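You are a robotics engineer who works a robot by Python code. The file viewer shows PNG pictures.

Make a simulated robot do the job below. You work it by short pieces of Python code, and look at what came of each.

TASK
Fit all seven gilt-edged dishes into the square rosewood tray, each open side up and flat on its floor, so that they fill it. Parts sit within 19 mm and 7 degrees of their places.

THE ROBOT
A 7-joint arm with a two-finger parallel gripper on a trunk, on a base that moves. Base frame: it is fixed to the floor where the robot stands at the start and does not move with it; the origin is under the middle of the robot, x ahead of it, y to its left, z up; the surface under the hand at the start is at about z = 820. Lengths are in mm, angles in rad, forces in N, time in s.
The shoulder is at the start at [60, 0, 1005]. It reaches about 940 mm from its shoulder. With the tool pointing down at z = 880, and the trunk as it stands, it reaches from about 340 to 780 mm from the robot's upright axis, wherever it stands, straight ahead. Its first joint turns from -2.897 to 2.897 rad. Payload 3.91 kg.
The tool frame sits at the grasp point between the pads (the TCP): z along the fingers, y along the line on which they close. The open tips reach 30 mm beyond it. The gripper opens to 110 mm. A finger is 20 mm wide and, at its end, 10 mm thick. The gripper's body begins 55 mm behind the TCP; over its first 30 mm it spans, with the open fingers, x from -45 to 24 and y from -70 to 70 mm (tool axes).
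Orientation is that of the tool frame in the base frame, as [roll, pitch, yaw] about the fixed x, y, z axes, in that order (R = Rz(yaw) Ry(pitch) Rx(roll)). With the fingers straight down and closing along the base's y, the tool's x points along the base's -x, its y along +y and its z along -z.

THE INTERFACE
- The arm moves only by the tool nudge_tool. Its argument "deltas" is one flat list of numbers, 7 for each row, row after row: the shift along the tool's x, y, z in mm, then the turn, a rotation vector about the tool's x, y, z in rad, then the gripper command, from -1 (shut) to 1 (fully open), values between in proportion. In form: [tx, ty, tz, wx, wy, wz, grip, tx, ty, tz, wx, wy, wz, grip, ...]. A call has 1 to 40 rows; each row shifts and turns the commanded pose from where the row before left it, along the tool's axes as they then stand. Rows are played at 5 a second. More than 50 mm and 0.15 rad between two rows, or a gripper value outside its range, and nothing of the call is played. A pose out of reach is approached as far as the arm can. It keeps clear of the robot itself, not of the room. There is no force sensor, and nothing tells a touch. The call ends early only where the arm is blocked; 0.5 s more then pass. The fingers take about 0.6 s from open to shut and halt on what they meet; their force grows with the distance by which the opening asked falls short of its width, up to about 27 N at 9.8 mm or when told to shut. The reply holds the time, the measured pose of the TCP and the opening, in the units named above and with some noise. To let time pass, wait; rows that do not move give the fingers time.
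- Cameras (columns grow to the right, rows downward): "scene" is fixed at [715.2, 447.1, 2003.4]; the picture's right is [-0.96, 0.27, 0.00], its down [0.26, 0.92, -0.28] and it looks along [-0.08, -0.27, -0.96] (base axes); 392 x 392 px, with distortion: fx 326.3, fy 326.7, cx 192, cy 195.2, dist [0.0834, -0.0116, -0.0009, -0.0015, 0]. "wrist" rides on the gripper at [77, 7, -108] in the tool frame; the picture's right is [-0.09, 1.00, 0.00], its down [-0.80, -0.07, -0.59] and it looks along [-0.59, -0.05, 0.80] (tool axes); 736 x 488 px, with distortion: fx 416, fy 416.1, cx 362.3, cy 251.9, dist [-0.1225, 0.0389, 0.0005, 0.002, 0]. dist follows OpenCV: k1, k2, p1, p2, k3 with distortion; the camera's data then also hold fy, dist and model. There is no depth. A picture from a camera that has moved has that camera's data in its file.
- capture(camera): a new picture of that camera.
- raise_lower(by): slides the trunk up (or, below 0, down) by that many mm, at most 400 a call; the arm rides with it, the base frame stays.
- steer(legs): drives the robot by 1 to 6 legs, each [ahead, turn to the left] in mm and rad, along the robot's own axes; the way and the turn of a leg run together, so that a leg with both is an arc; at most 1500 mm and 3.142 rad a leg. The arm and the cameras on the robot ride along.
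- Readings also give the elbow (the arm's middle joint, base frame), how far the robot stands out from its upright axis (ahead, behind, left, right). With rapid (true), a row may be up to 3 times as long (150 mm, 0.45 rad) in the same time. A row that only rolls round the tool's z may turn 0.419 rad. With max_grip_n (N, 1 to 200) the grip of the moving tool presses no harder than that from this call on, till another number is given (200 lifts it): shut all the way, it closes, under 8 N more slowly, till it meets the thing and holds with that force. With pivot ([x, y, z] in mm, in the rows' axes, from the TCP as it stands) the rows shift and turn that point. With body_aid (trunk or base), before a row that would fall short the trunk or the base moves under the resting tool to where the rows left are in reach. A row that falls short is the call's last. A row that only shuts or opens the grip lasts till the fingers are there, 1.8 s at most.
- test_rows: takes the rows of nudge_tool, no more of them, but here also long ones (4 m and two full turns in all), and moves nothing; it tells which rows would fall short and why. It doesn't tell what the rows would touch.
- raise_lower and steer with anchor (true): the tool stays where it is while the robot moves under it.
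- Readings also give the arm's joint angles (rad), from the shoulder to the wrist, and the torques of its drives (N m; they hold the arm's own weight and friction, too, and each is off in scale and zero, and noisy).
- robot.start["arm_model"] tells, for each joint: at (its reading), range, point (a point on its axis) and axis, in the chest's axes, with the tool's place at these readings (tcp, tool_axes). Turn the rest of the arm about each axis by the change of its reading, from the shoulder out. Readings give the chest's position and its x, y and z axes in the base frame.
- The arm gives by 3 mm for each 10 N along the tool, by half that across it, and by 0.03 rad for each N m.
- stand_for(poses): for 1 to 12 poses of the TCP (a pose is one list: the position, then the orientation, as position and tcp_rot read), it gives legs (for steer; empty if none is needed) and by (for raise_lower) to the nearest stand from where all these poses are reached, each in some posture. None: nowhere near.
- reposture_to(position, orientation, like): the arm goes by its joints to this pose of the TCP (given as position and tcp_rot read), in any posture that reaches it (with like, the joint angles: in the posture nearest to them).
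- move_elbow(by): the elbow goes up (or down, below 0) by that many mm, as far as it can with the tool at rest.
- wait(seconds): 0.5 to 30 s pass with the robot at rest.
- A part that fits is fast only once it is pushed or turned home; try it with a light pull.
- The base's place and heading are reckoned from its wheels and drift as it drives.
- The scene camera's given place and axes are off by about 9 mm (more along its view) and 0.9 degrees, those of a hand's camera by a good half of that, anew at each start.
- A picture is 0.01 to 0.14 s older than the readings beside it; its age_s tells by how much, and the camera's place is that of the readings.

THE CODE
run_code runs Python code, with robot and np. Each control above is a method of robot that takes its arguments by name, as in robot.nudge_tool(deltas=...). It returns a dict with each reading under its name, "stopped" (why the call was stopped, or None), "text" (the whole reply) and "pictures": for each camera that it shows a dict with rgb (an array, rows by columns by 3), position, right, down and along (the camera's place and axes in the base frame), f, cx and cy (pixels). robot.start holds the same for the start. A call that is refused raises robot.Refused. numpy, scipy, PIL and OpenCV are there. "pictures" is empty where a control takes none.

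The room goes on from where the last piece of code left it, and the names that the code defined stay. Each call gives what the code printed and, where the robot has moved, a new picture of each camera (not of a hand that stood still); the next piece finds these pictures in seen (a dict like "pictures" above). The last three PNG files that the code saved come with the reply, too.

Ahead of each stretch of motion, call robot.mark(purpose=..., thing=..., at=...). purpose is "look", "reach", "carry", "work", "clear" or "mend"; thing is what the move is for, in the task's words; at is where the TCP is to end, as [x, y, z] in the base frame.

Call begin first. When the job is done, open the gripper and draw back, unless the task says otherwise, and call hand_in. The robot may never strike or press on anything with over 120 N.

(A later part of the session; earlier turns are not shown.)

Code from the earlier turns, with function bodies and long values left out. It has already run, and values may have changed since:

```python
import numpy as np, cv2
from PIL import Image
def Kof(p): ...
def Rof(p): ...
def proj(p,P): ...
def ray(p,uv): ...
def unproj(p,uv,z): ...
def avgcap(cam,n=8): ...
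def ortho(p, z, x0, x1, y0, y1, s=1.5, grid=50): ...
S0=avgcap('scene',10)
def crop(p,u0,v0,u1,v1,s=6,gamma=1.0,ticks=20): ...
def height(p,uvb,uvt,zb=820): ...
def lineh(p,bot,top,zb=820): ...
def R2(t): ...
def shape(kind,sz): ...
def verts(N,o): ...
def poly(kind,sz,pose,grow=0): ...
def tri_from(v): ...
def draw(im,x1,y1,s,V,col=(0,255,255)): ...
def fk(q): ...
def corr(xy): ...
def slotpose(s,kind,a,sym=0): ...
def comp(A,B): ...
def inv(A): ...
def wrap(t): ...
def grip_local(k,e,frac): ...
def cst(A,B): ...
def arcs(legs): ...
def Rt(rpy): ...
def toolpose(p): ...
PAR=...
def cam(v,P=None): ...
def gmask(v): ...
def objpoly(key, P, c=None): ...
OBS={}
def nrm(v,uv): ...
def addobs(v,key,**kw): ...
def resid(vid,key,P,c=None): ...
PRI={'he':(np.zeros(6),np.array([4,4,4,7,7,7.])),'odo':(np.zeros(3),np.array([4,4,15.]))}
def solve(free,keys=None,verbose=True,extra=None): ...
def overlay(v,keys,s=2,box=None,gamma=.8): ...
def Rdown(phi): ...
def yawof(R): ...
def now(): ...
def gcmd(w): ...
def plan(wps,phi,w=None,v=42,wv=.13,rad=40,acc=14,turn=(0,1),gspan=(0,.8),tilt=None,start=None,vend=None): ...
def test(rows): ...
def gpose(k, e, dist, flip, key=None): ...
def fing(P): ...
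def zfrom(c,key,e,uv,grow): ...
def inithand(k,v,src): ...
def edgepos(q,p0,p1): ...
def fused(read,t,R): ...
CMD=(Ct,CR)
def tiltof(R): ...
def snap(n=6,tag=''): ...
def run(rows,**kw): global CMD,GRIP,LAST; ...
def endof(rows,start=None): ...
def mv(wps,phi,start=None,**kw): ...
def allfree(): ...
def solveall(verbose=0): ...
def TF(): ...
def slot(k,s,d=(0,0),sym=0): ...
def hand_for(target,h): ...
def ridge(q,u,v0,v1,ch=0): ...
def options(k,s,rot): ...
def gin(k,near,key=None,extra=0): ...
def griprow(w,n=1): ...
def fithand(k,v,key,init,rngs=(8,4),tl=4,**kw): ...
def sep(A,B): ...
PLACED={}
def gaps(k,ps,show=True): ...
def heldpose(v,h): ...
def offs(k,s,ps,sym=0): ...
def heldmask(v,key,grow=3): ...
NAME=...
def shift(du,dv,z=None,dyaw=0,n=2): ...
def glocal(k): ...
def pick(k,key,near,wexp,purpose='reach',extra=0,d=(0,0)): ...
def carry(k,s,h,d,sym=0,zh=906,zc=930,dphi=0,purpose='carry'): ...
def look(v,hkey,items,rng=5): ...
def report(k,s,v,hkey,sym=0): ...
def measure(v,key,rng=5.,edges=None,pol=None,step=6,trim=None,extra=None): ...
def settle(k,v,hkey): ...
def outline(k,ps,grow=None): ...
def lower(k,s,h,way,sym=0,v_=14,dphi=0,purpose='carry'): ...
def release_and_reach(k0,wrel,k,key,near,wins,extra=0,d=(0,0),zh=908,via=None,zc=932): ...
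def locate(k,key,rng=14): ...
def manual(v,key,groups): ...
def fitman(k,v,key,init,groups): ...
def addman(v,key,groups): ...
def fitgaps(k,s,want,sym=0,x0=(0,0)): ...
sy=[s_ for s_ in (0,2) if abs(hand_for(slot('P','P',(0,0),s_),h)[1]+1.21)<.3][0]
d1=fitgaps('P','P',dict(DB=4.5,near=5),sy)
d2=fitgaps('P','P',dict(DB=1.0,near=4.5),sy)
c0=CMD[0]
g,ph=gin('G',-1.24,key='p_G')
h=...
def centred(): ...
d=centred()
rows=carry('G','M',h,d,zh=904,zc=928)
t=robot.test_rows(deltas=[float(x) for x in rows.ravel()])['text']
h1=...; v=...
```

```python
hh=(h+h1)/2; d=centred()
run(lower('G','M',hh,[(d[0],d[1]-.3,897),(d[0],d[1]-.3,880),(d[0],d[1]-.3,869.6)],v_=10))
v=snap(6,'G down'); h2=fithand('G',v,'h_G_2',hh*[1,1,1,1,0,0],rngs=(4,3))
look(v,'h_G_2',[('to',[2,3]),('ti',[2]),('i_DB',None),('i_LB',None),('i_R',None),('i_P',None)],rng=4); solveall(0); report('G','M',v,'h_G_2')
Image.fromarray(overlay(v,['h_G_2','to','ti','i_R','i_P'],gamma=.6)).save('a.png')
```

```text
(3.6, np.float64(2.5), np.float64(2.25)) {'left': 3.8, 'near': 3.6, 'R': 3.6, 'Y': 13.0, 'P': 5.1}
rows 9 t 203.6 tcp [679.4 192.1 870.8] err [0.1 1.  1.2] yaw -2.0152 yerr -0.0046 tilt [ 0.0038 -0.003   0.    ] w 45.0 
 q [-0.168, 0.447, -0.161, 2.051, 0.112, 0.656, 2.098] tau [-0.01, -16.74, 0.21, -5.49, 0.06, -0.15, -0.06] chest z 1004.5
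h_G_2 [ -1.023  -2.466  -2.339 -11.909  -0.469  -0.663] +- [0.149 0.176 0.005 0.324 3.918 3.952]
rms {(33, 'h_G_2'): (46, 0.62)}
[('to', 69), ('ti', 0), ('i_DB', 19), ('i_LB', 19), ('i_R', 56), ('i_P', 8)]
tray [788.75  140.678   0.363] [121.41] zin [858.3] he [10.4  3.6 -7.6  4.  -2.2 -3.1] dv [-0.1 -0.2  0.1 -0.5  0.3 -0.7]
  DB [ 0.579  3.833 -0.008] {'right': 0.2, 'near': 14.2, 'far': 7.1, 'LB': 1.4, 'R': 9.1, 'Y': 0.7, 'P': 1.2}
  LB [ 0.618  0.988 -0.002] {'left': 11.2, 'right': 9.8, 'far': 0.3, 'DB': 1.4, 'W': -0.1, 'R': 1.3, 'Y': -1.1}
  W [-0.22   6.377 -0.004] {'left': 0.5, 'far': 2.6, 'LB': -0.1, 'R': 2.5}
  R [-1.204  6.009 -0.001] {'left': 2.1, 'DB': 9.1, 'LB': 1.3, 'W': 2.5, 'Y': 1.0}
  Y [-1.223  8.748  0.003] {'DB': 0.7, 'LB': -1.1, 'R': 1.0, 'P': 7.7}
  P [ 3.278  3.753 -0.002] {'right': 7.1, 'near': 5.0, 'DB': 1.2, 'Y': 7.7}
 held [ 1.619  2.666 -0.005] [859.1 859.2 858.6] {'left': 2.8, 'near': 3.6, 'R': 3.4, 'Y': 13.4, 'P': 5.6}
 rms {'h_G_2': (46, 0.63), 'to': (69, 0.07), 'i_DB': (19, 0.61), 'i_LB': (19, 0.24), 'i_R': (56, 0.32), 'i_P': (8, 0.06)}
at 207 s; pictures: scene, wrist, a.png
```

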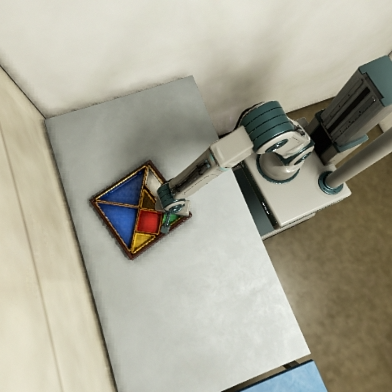

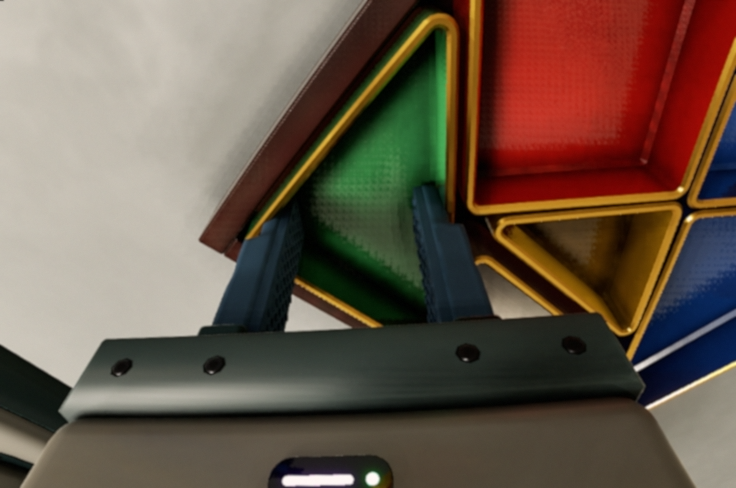

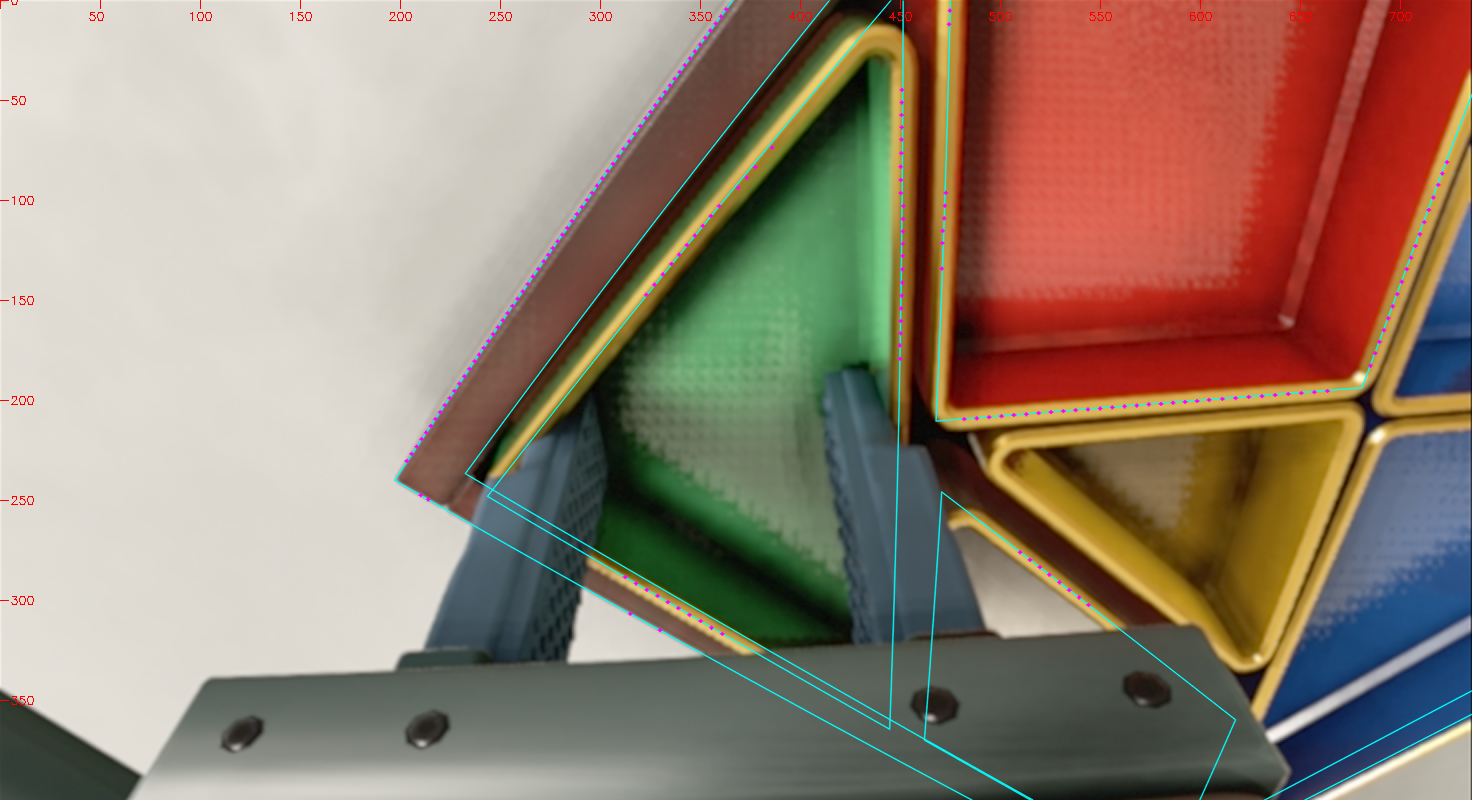

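```python
settle('G',v,'h_G_2'); c0=CMD[0]
robot.mark(purpose='clear',thing=NAME['G'],at=[650,215,1100])
run(griprow(28))
rows=mv([[c0[0],c0[1],950],[650,215,1100]],-0.45,w=110,rad=30,turn=(.22,1),gspan=(.25,.8),acc=12,wv=.145)
t=robot.test_rows(deltas=[float(x) for x in rows.ravel()])['text']; print(t)
if 'every row' in t:
    run(rows); v=snap(8,'final')
    look(v,None,[('to',None)]+[('i_'+k,None) for k in PLACED],rng=3)
    for k in PLACED: PRI['i_'+k]=(PAR['i_'+k].copy(),np.array([3,3,.03]))
    solveall(0); report('G','M',v,None)
    im=ortho(cam(v),858.3,600,980,-50,330,3.5); Image.fromarray(im).save('a.png')
    Image.fromarray(overlay(v,['i_'+k for k in PLACED],box=(150,0,600,340),s=3.3)).save('b.png')
    S2=avgcap('scene',8); Image.fromarray(np.hstack([ortho(S0,849,620,1020,-90,310,2),ortho(S2,849,620,1020,-90,310,2)])).save('c.png')
```

```text
rows 1 t 207.9 tcp [678.9 192.5 870.8] err [-0.3  1.3  1.2] yaw -2.0074 yerr 0.0031 tilt [ 0.0042 -0.0026  0.    ] w 28.0 
 q [-0.166, 0.447, -0.159, 2.051, 0.112, 0.656, 2.089] tau [-0.32, -15.99, 0.12, -5.49, -0.05, -0.14, -0.07] chest z 1004.5
every row is in reach
rows 16 t 211.4 tcp [ 650.8  214.8 1100.9] err [ 0.8 -0.2  0.9] yaw -0.4496 yerr 0.0004 tilt [-0.0023  0.003   0.    ] w 110.0 
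 q [-0.084, 0.086, 0.014, 1.805, 0.003, 1.253, 0.696] tau [-0.06, -11.27, 0.83, -7.63, 0.09, -0.07, 0.04] chest z 1004.5
[('to', 143), ('i_DB', 44), ('i_LB', 36), ('i_W', 3), ('i_R', 44), ('i_Y', 21), ('i_P', 26), ('i_G', 56)]
tray [788.698 140.666   0.363] [121.41] zin [858.3] he [10.4  3.5 -7.6  3.9 -2.1 -3.2] dv [ 0.2 -0.1 -0.1  0.7 -0.  -1. ]
  DB [ 0.604  3.904 -0.007] {'right': 0.2, 'near': 14.2, 'far': 7.0, 'LB': 1.4, 'R': 9.2, 'Y': 1.8, 'P': 2.0}
  LB [ 0.606  1.09  -0.002] {'left': 11.1, 'right': 9.7, 'far': 0.2, 'DB': 1.4, 'W': -0.4, 'R': 1.3, 'Y': 0.3}
  W [-1.036  7.225  0.014] {'left': -0.8, 'far': 2.1, 'LB': -0.4, 'R': 3.0}
  R [-1.24   6.037 -0.001] {'left': 2.0, 'DB': 9.2, 'LB': 1.3, 'W': 3.0, 'Y': 1.6, 'G': 3.6}
  Y [-1.716  7.508  0.007] {'DB': 1.8, 'LB': 0.3, 'R': 1.6, 'P': 6.2, 'G': 12.9}
  P [ 2.549  3.547 -0.004] {'right': 7.7, 'near': 4.5, 'DB': 2.0, 'Y': 6.2, 'G': 5.8}
  G [ 0.785  2.595 -0.012] {'left': 1.8, 'near': 3.1, 'R': 3.6, 'Y': 12.9, 'P': 5.8}
 rms {'to': (143, 0.33), 'i_DB': (44, 0.41), 'i_LB': (36, 1.71), 'i_W': (3, 0.07), 'i_R': (44, 0.48), 'i_Y': (21, 0.37), 'i_P': (26, 0.22), 'i_G': (56, 0.15)}
at 211 s; pictures: scene, wrist, a.png, b.png, c.png
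```

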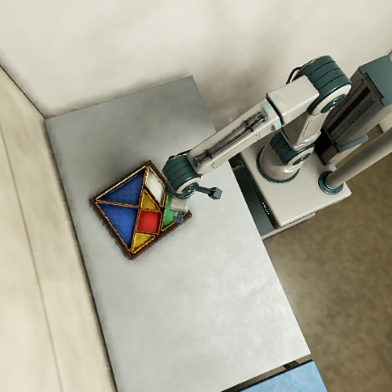

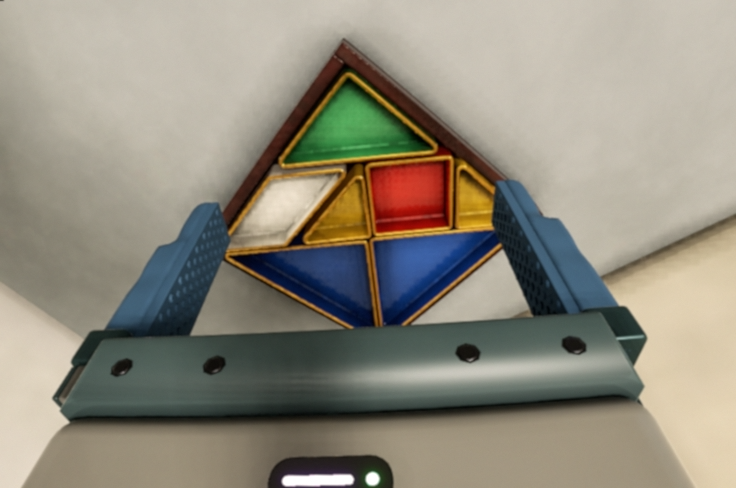

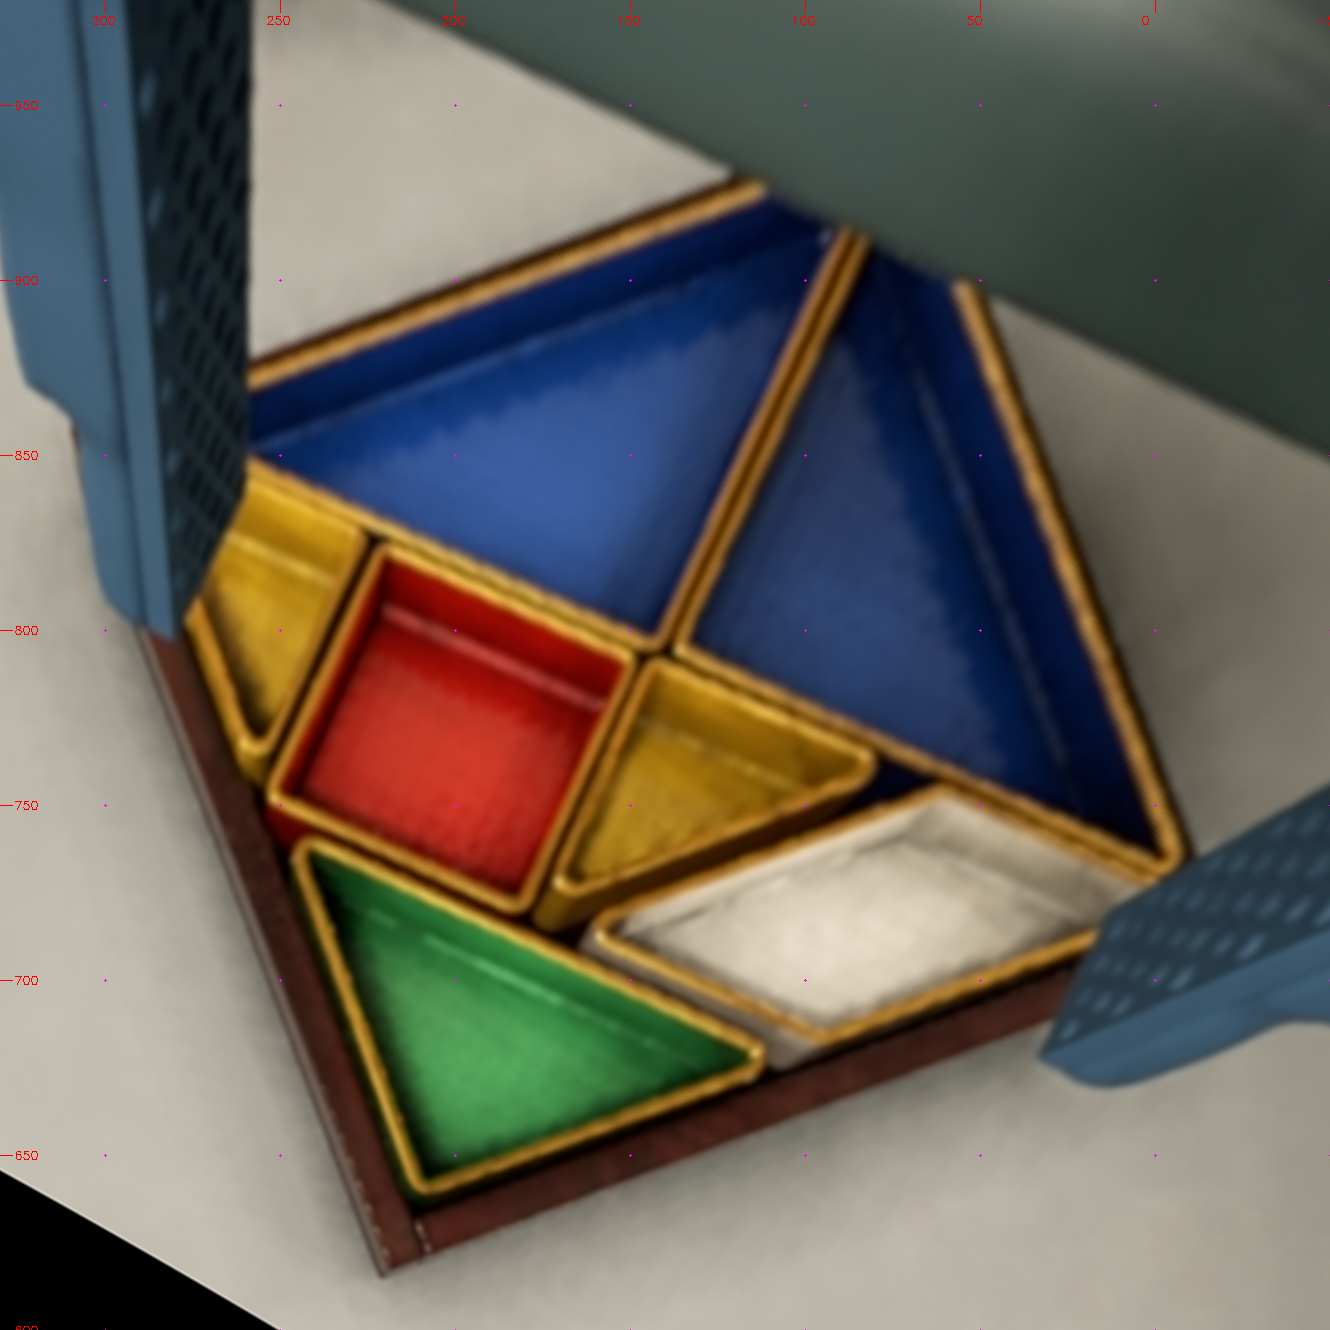

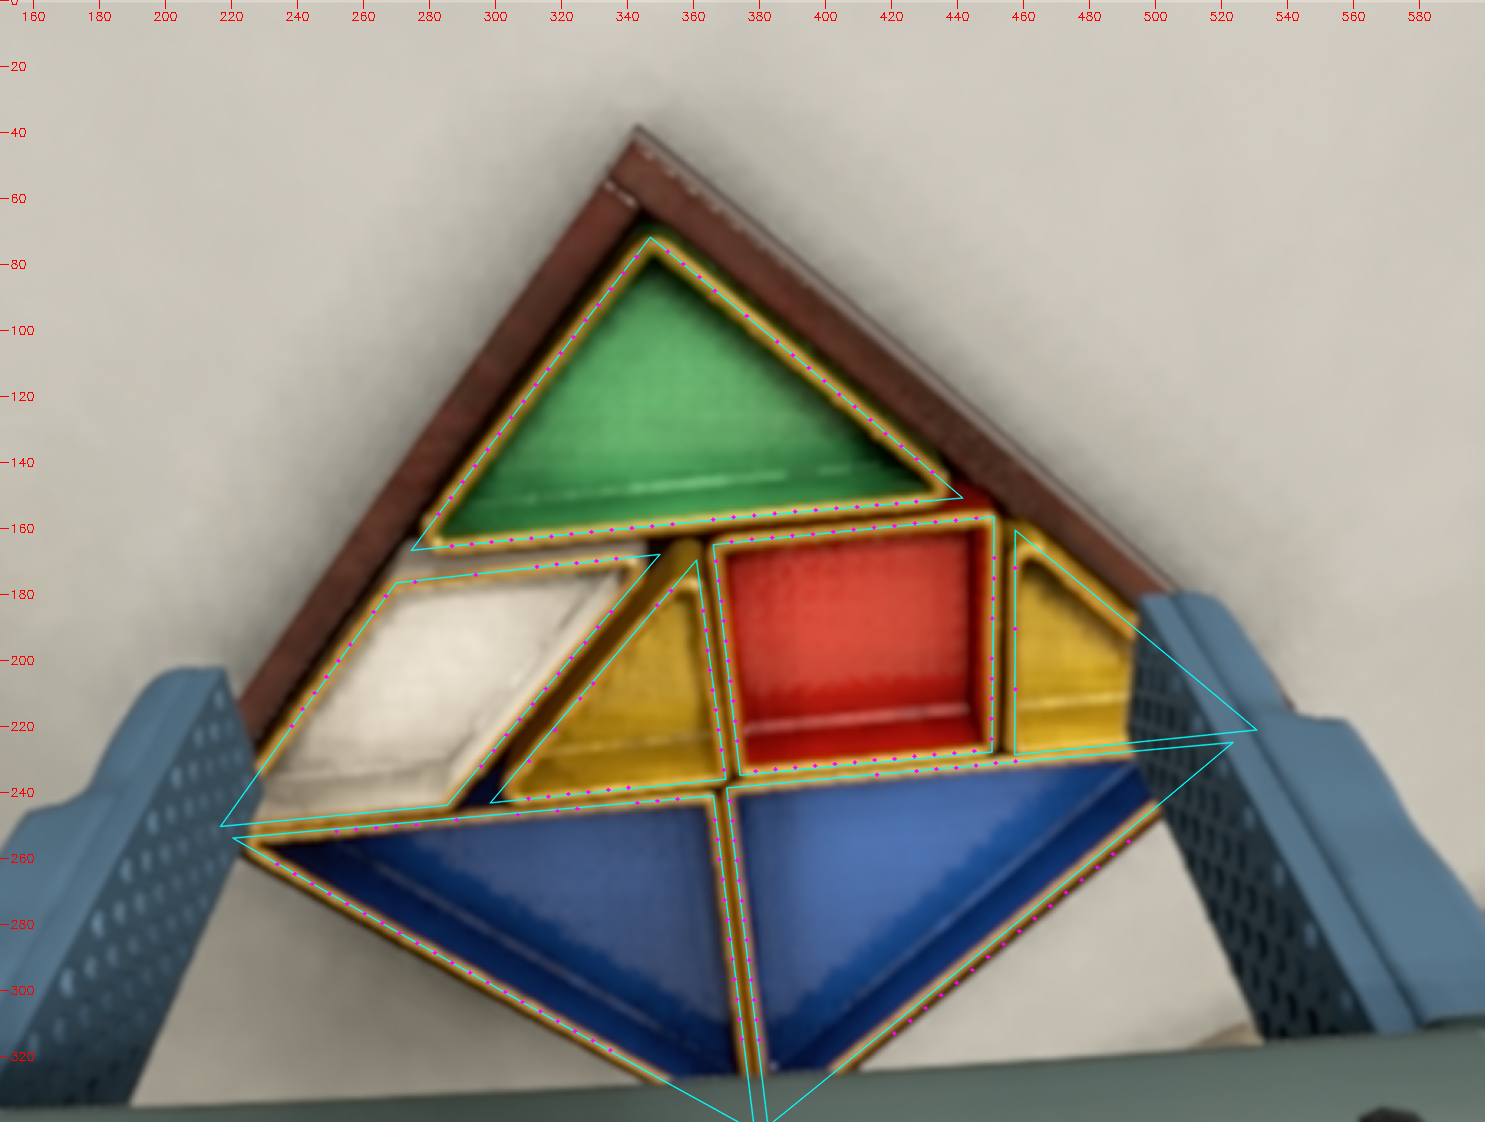

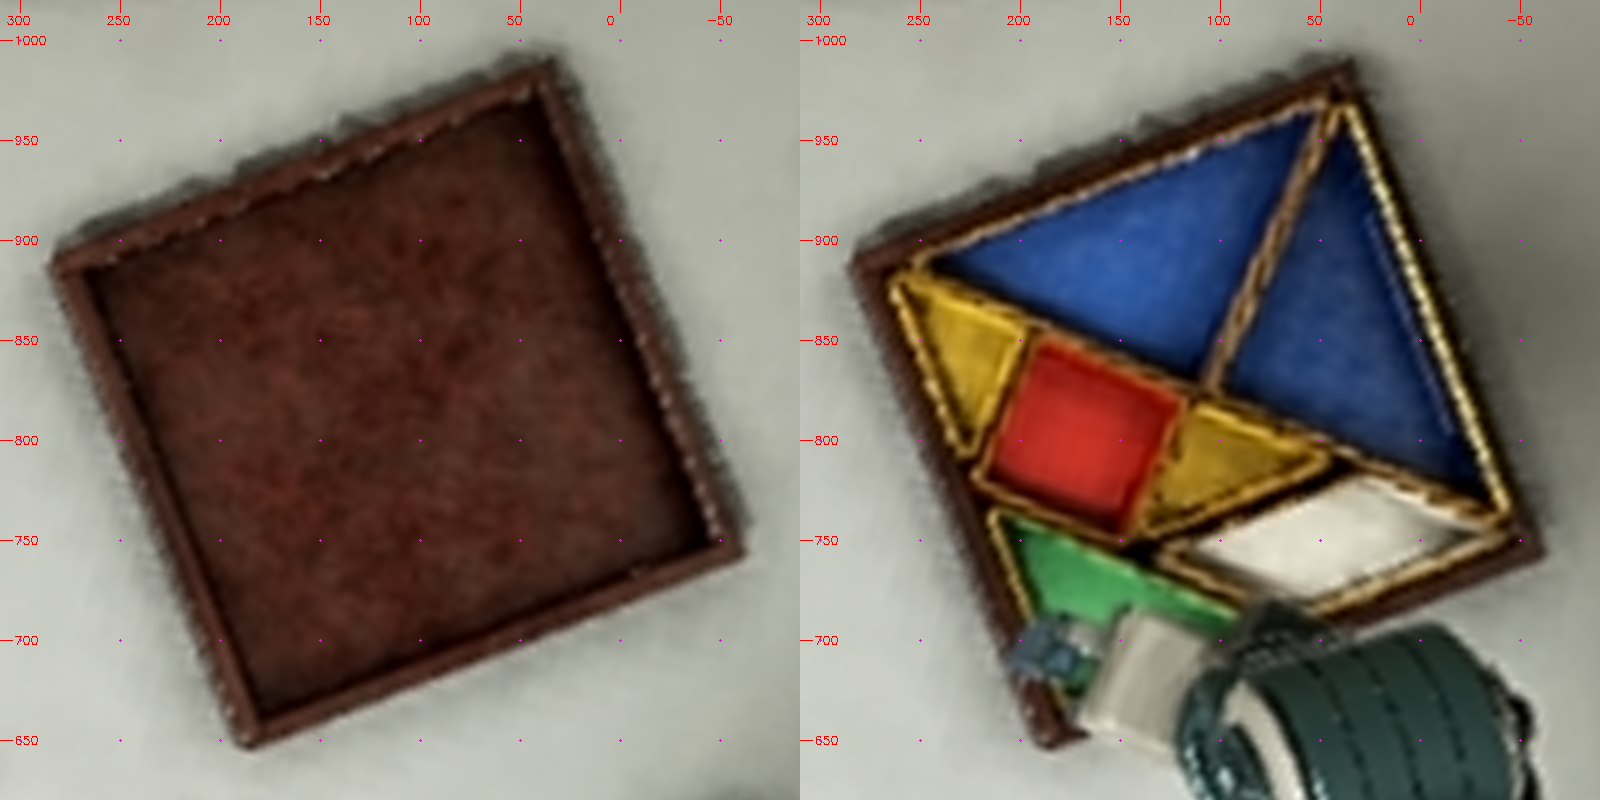

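Request:
hand_in()

```text
Handed in.
```

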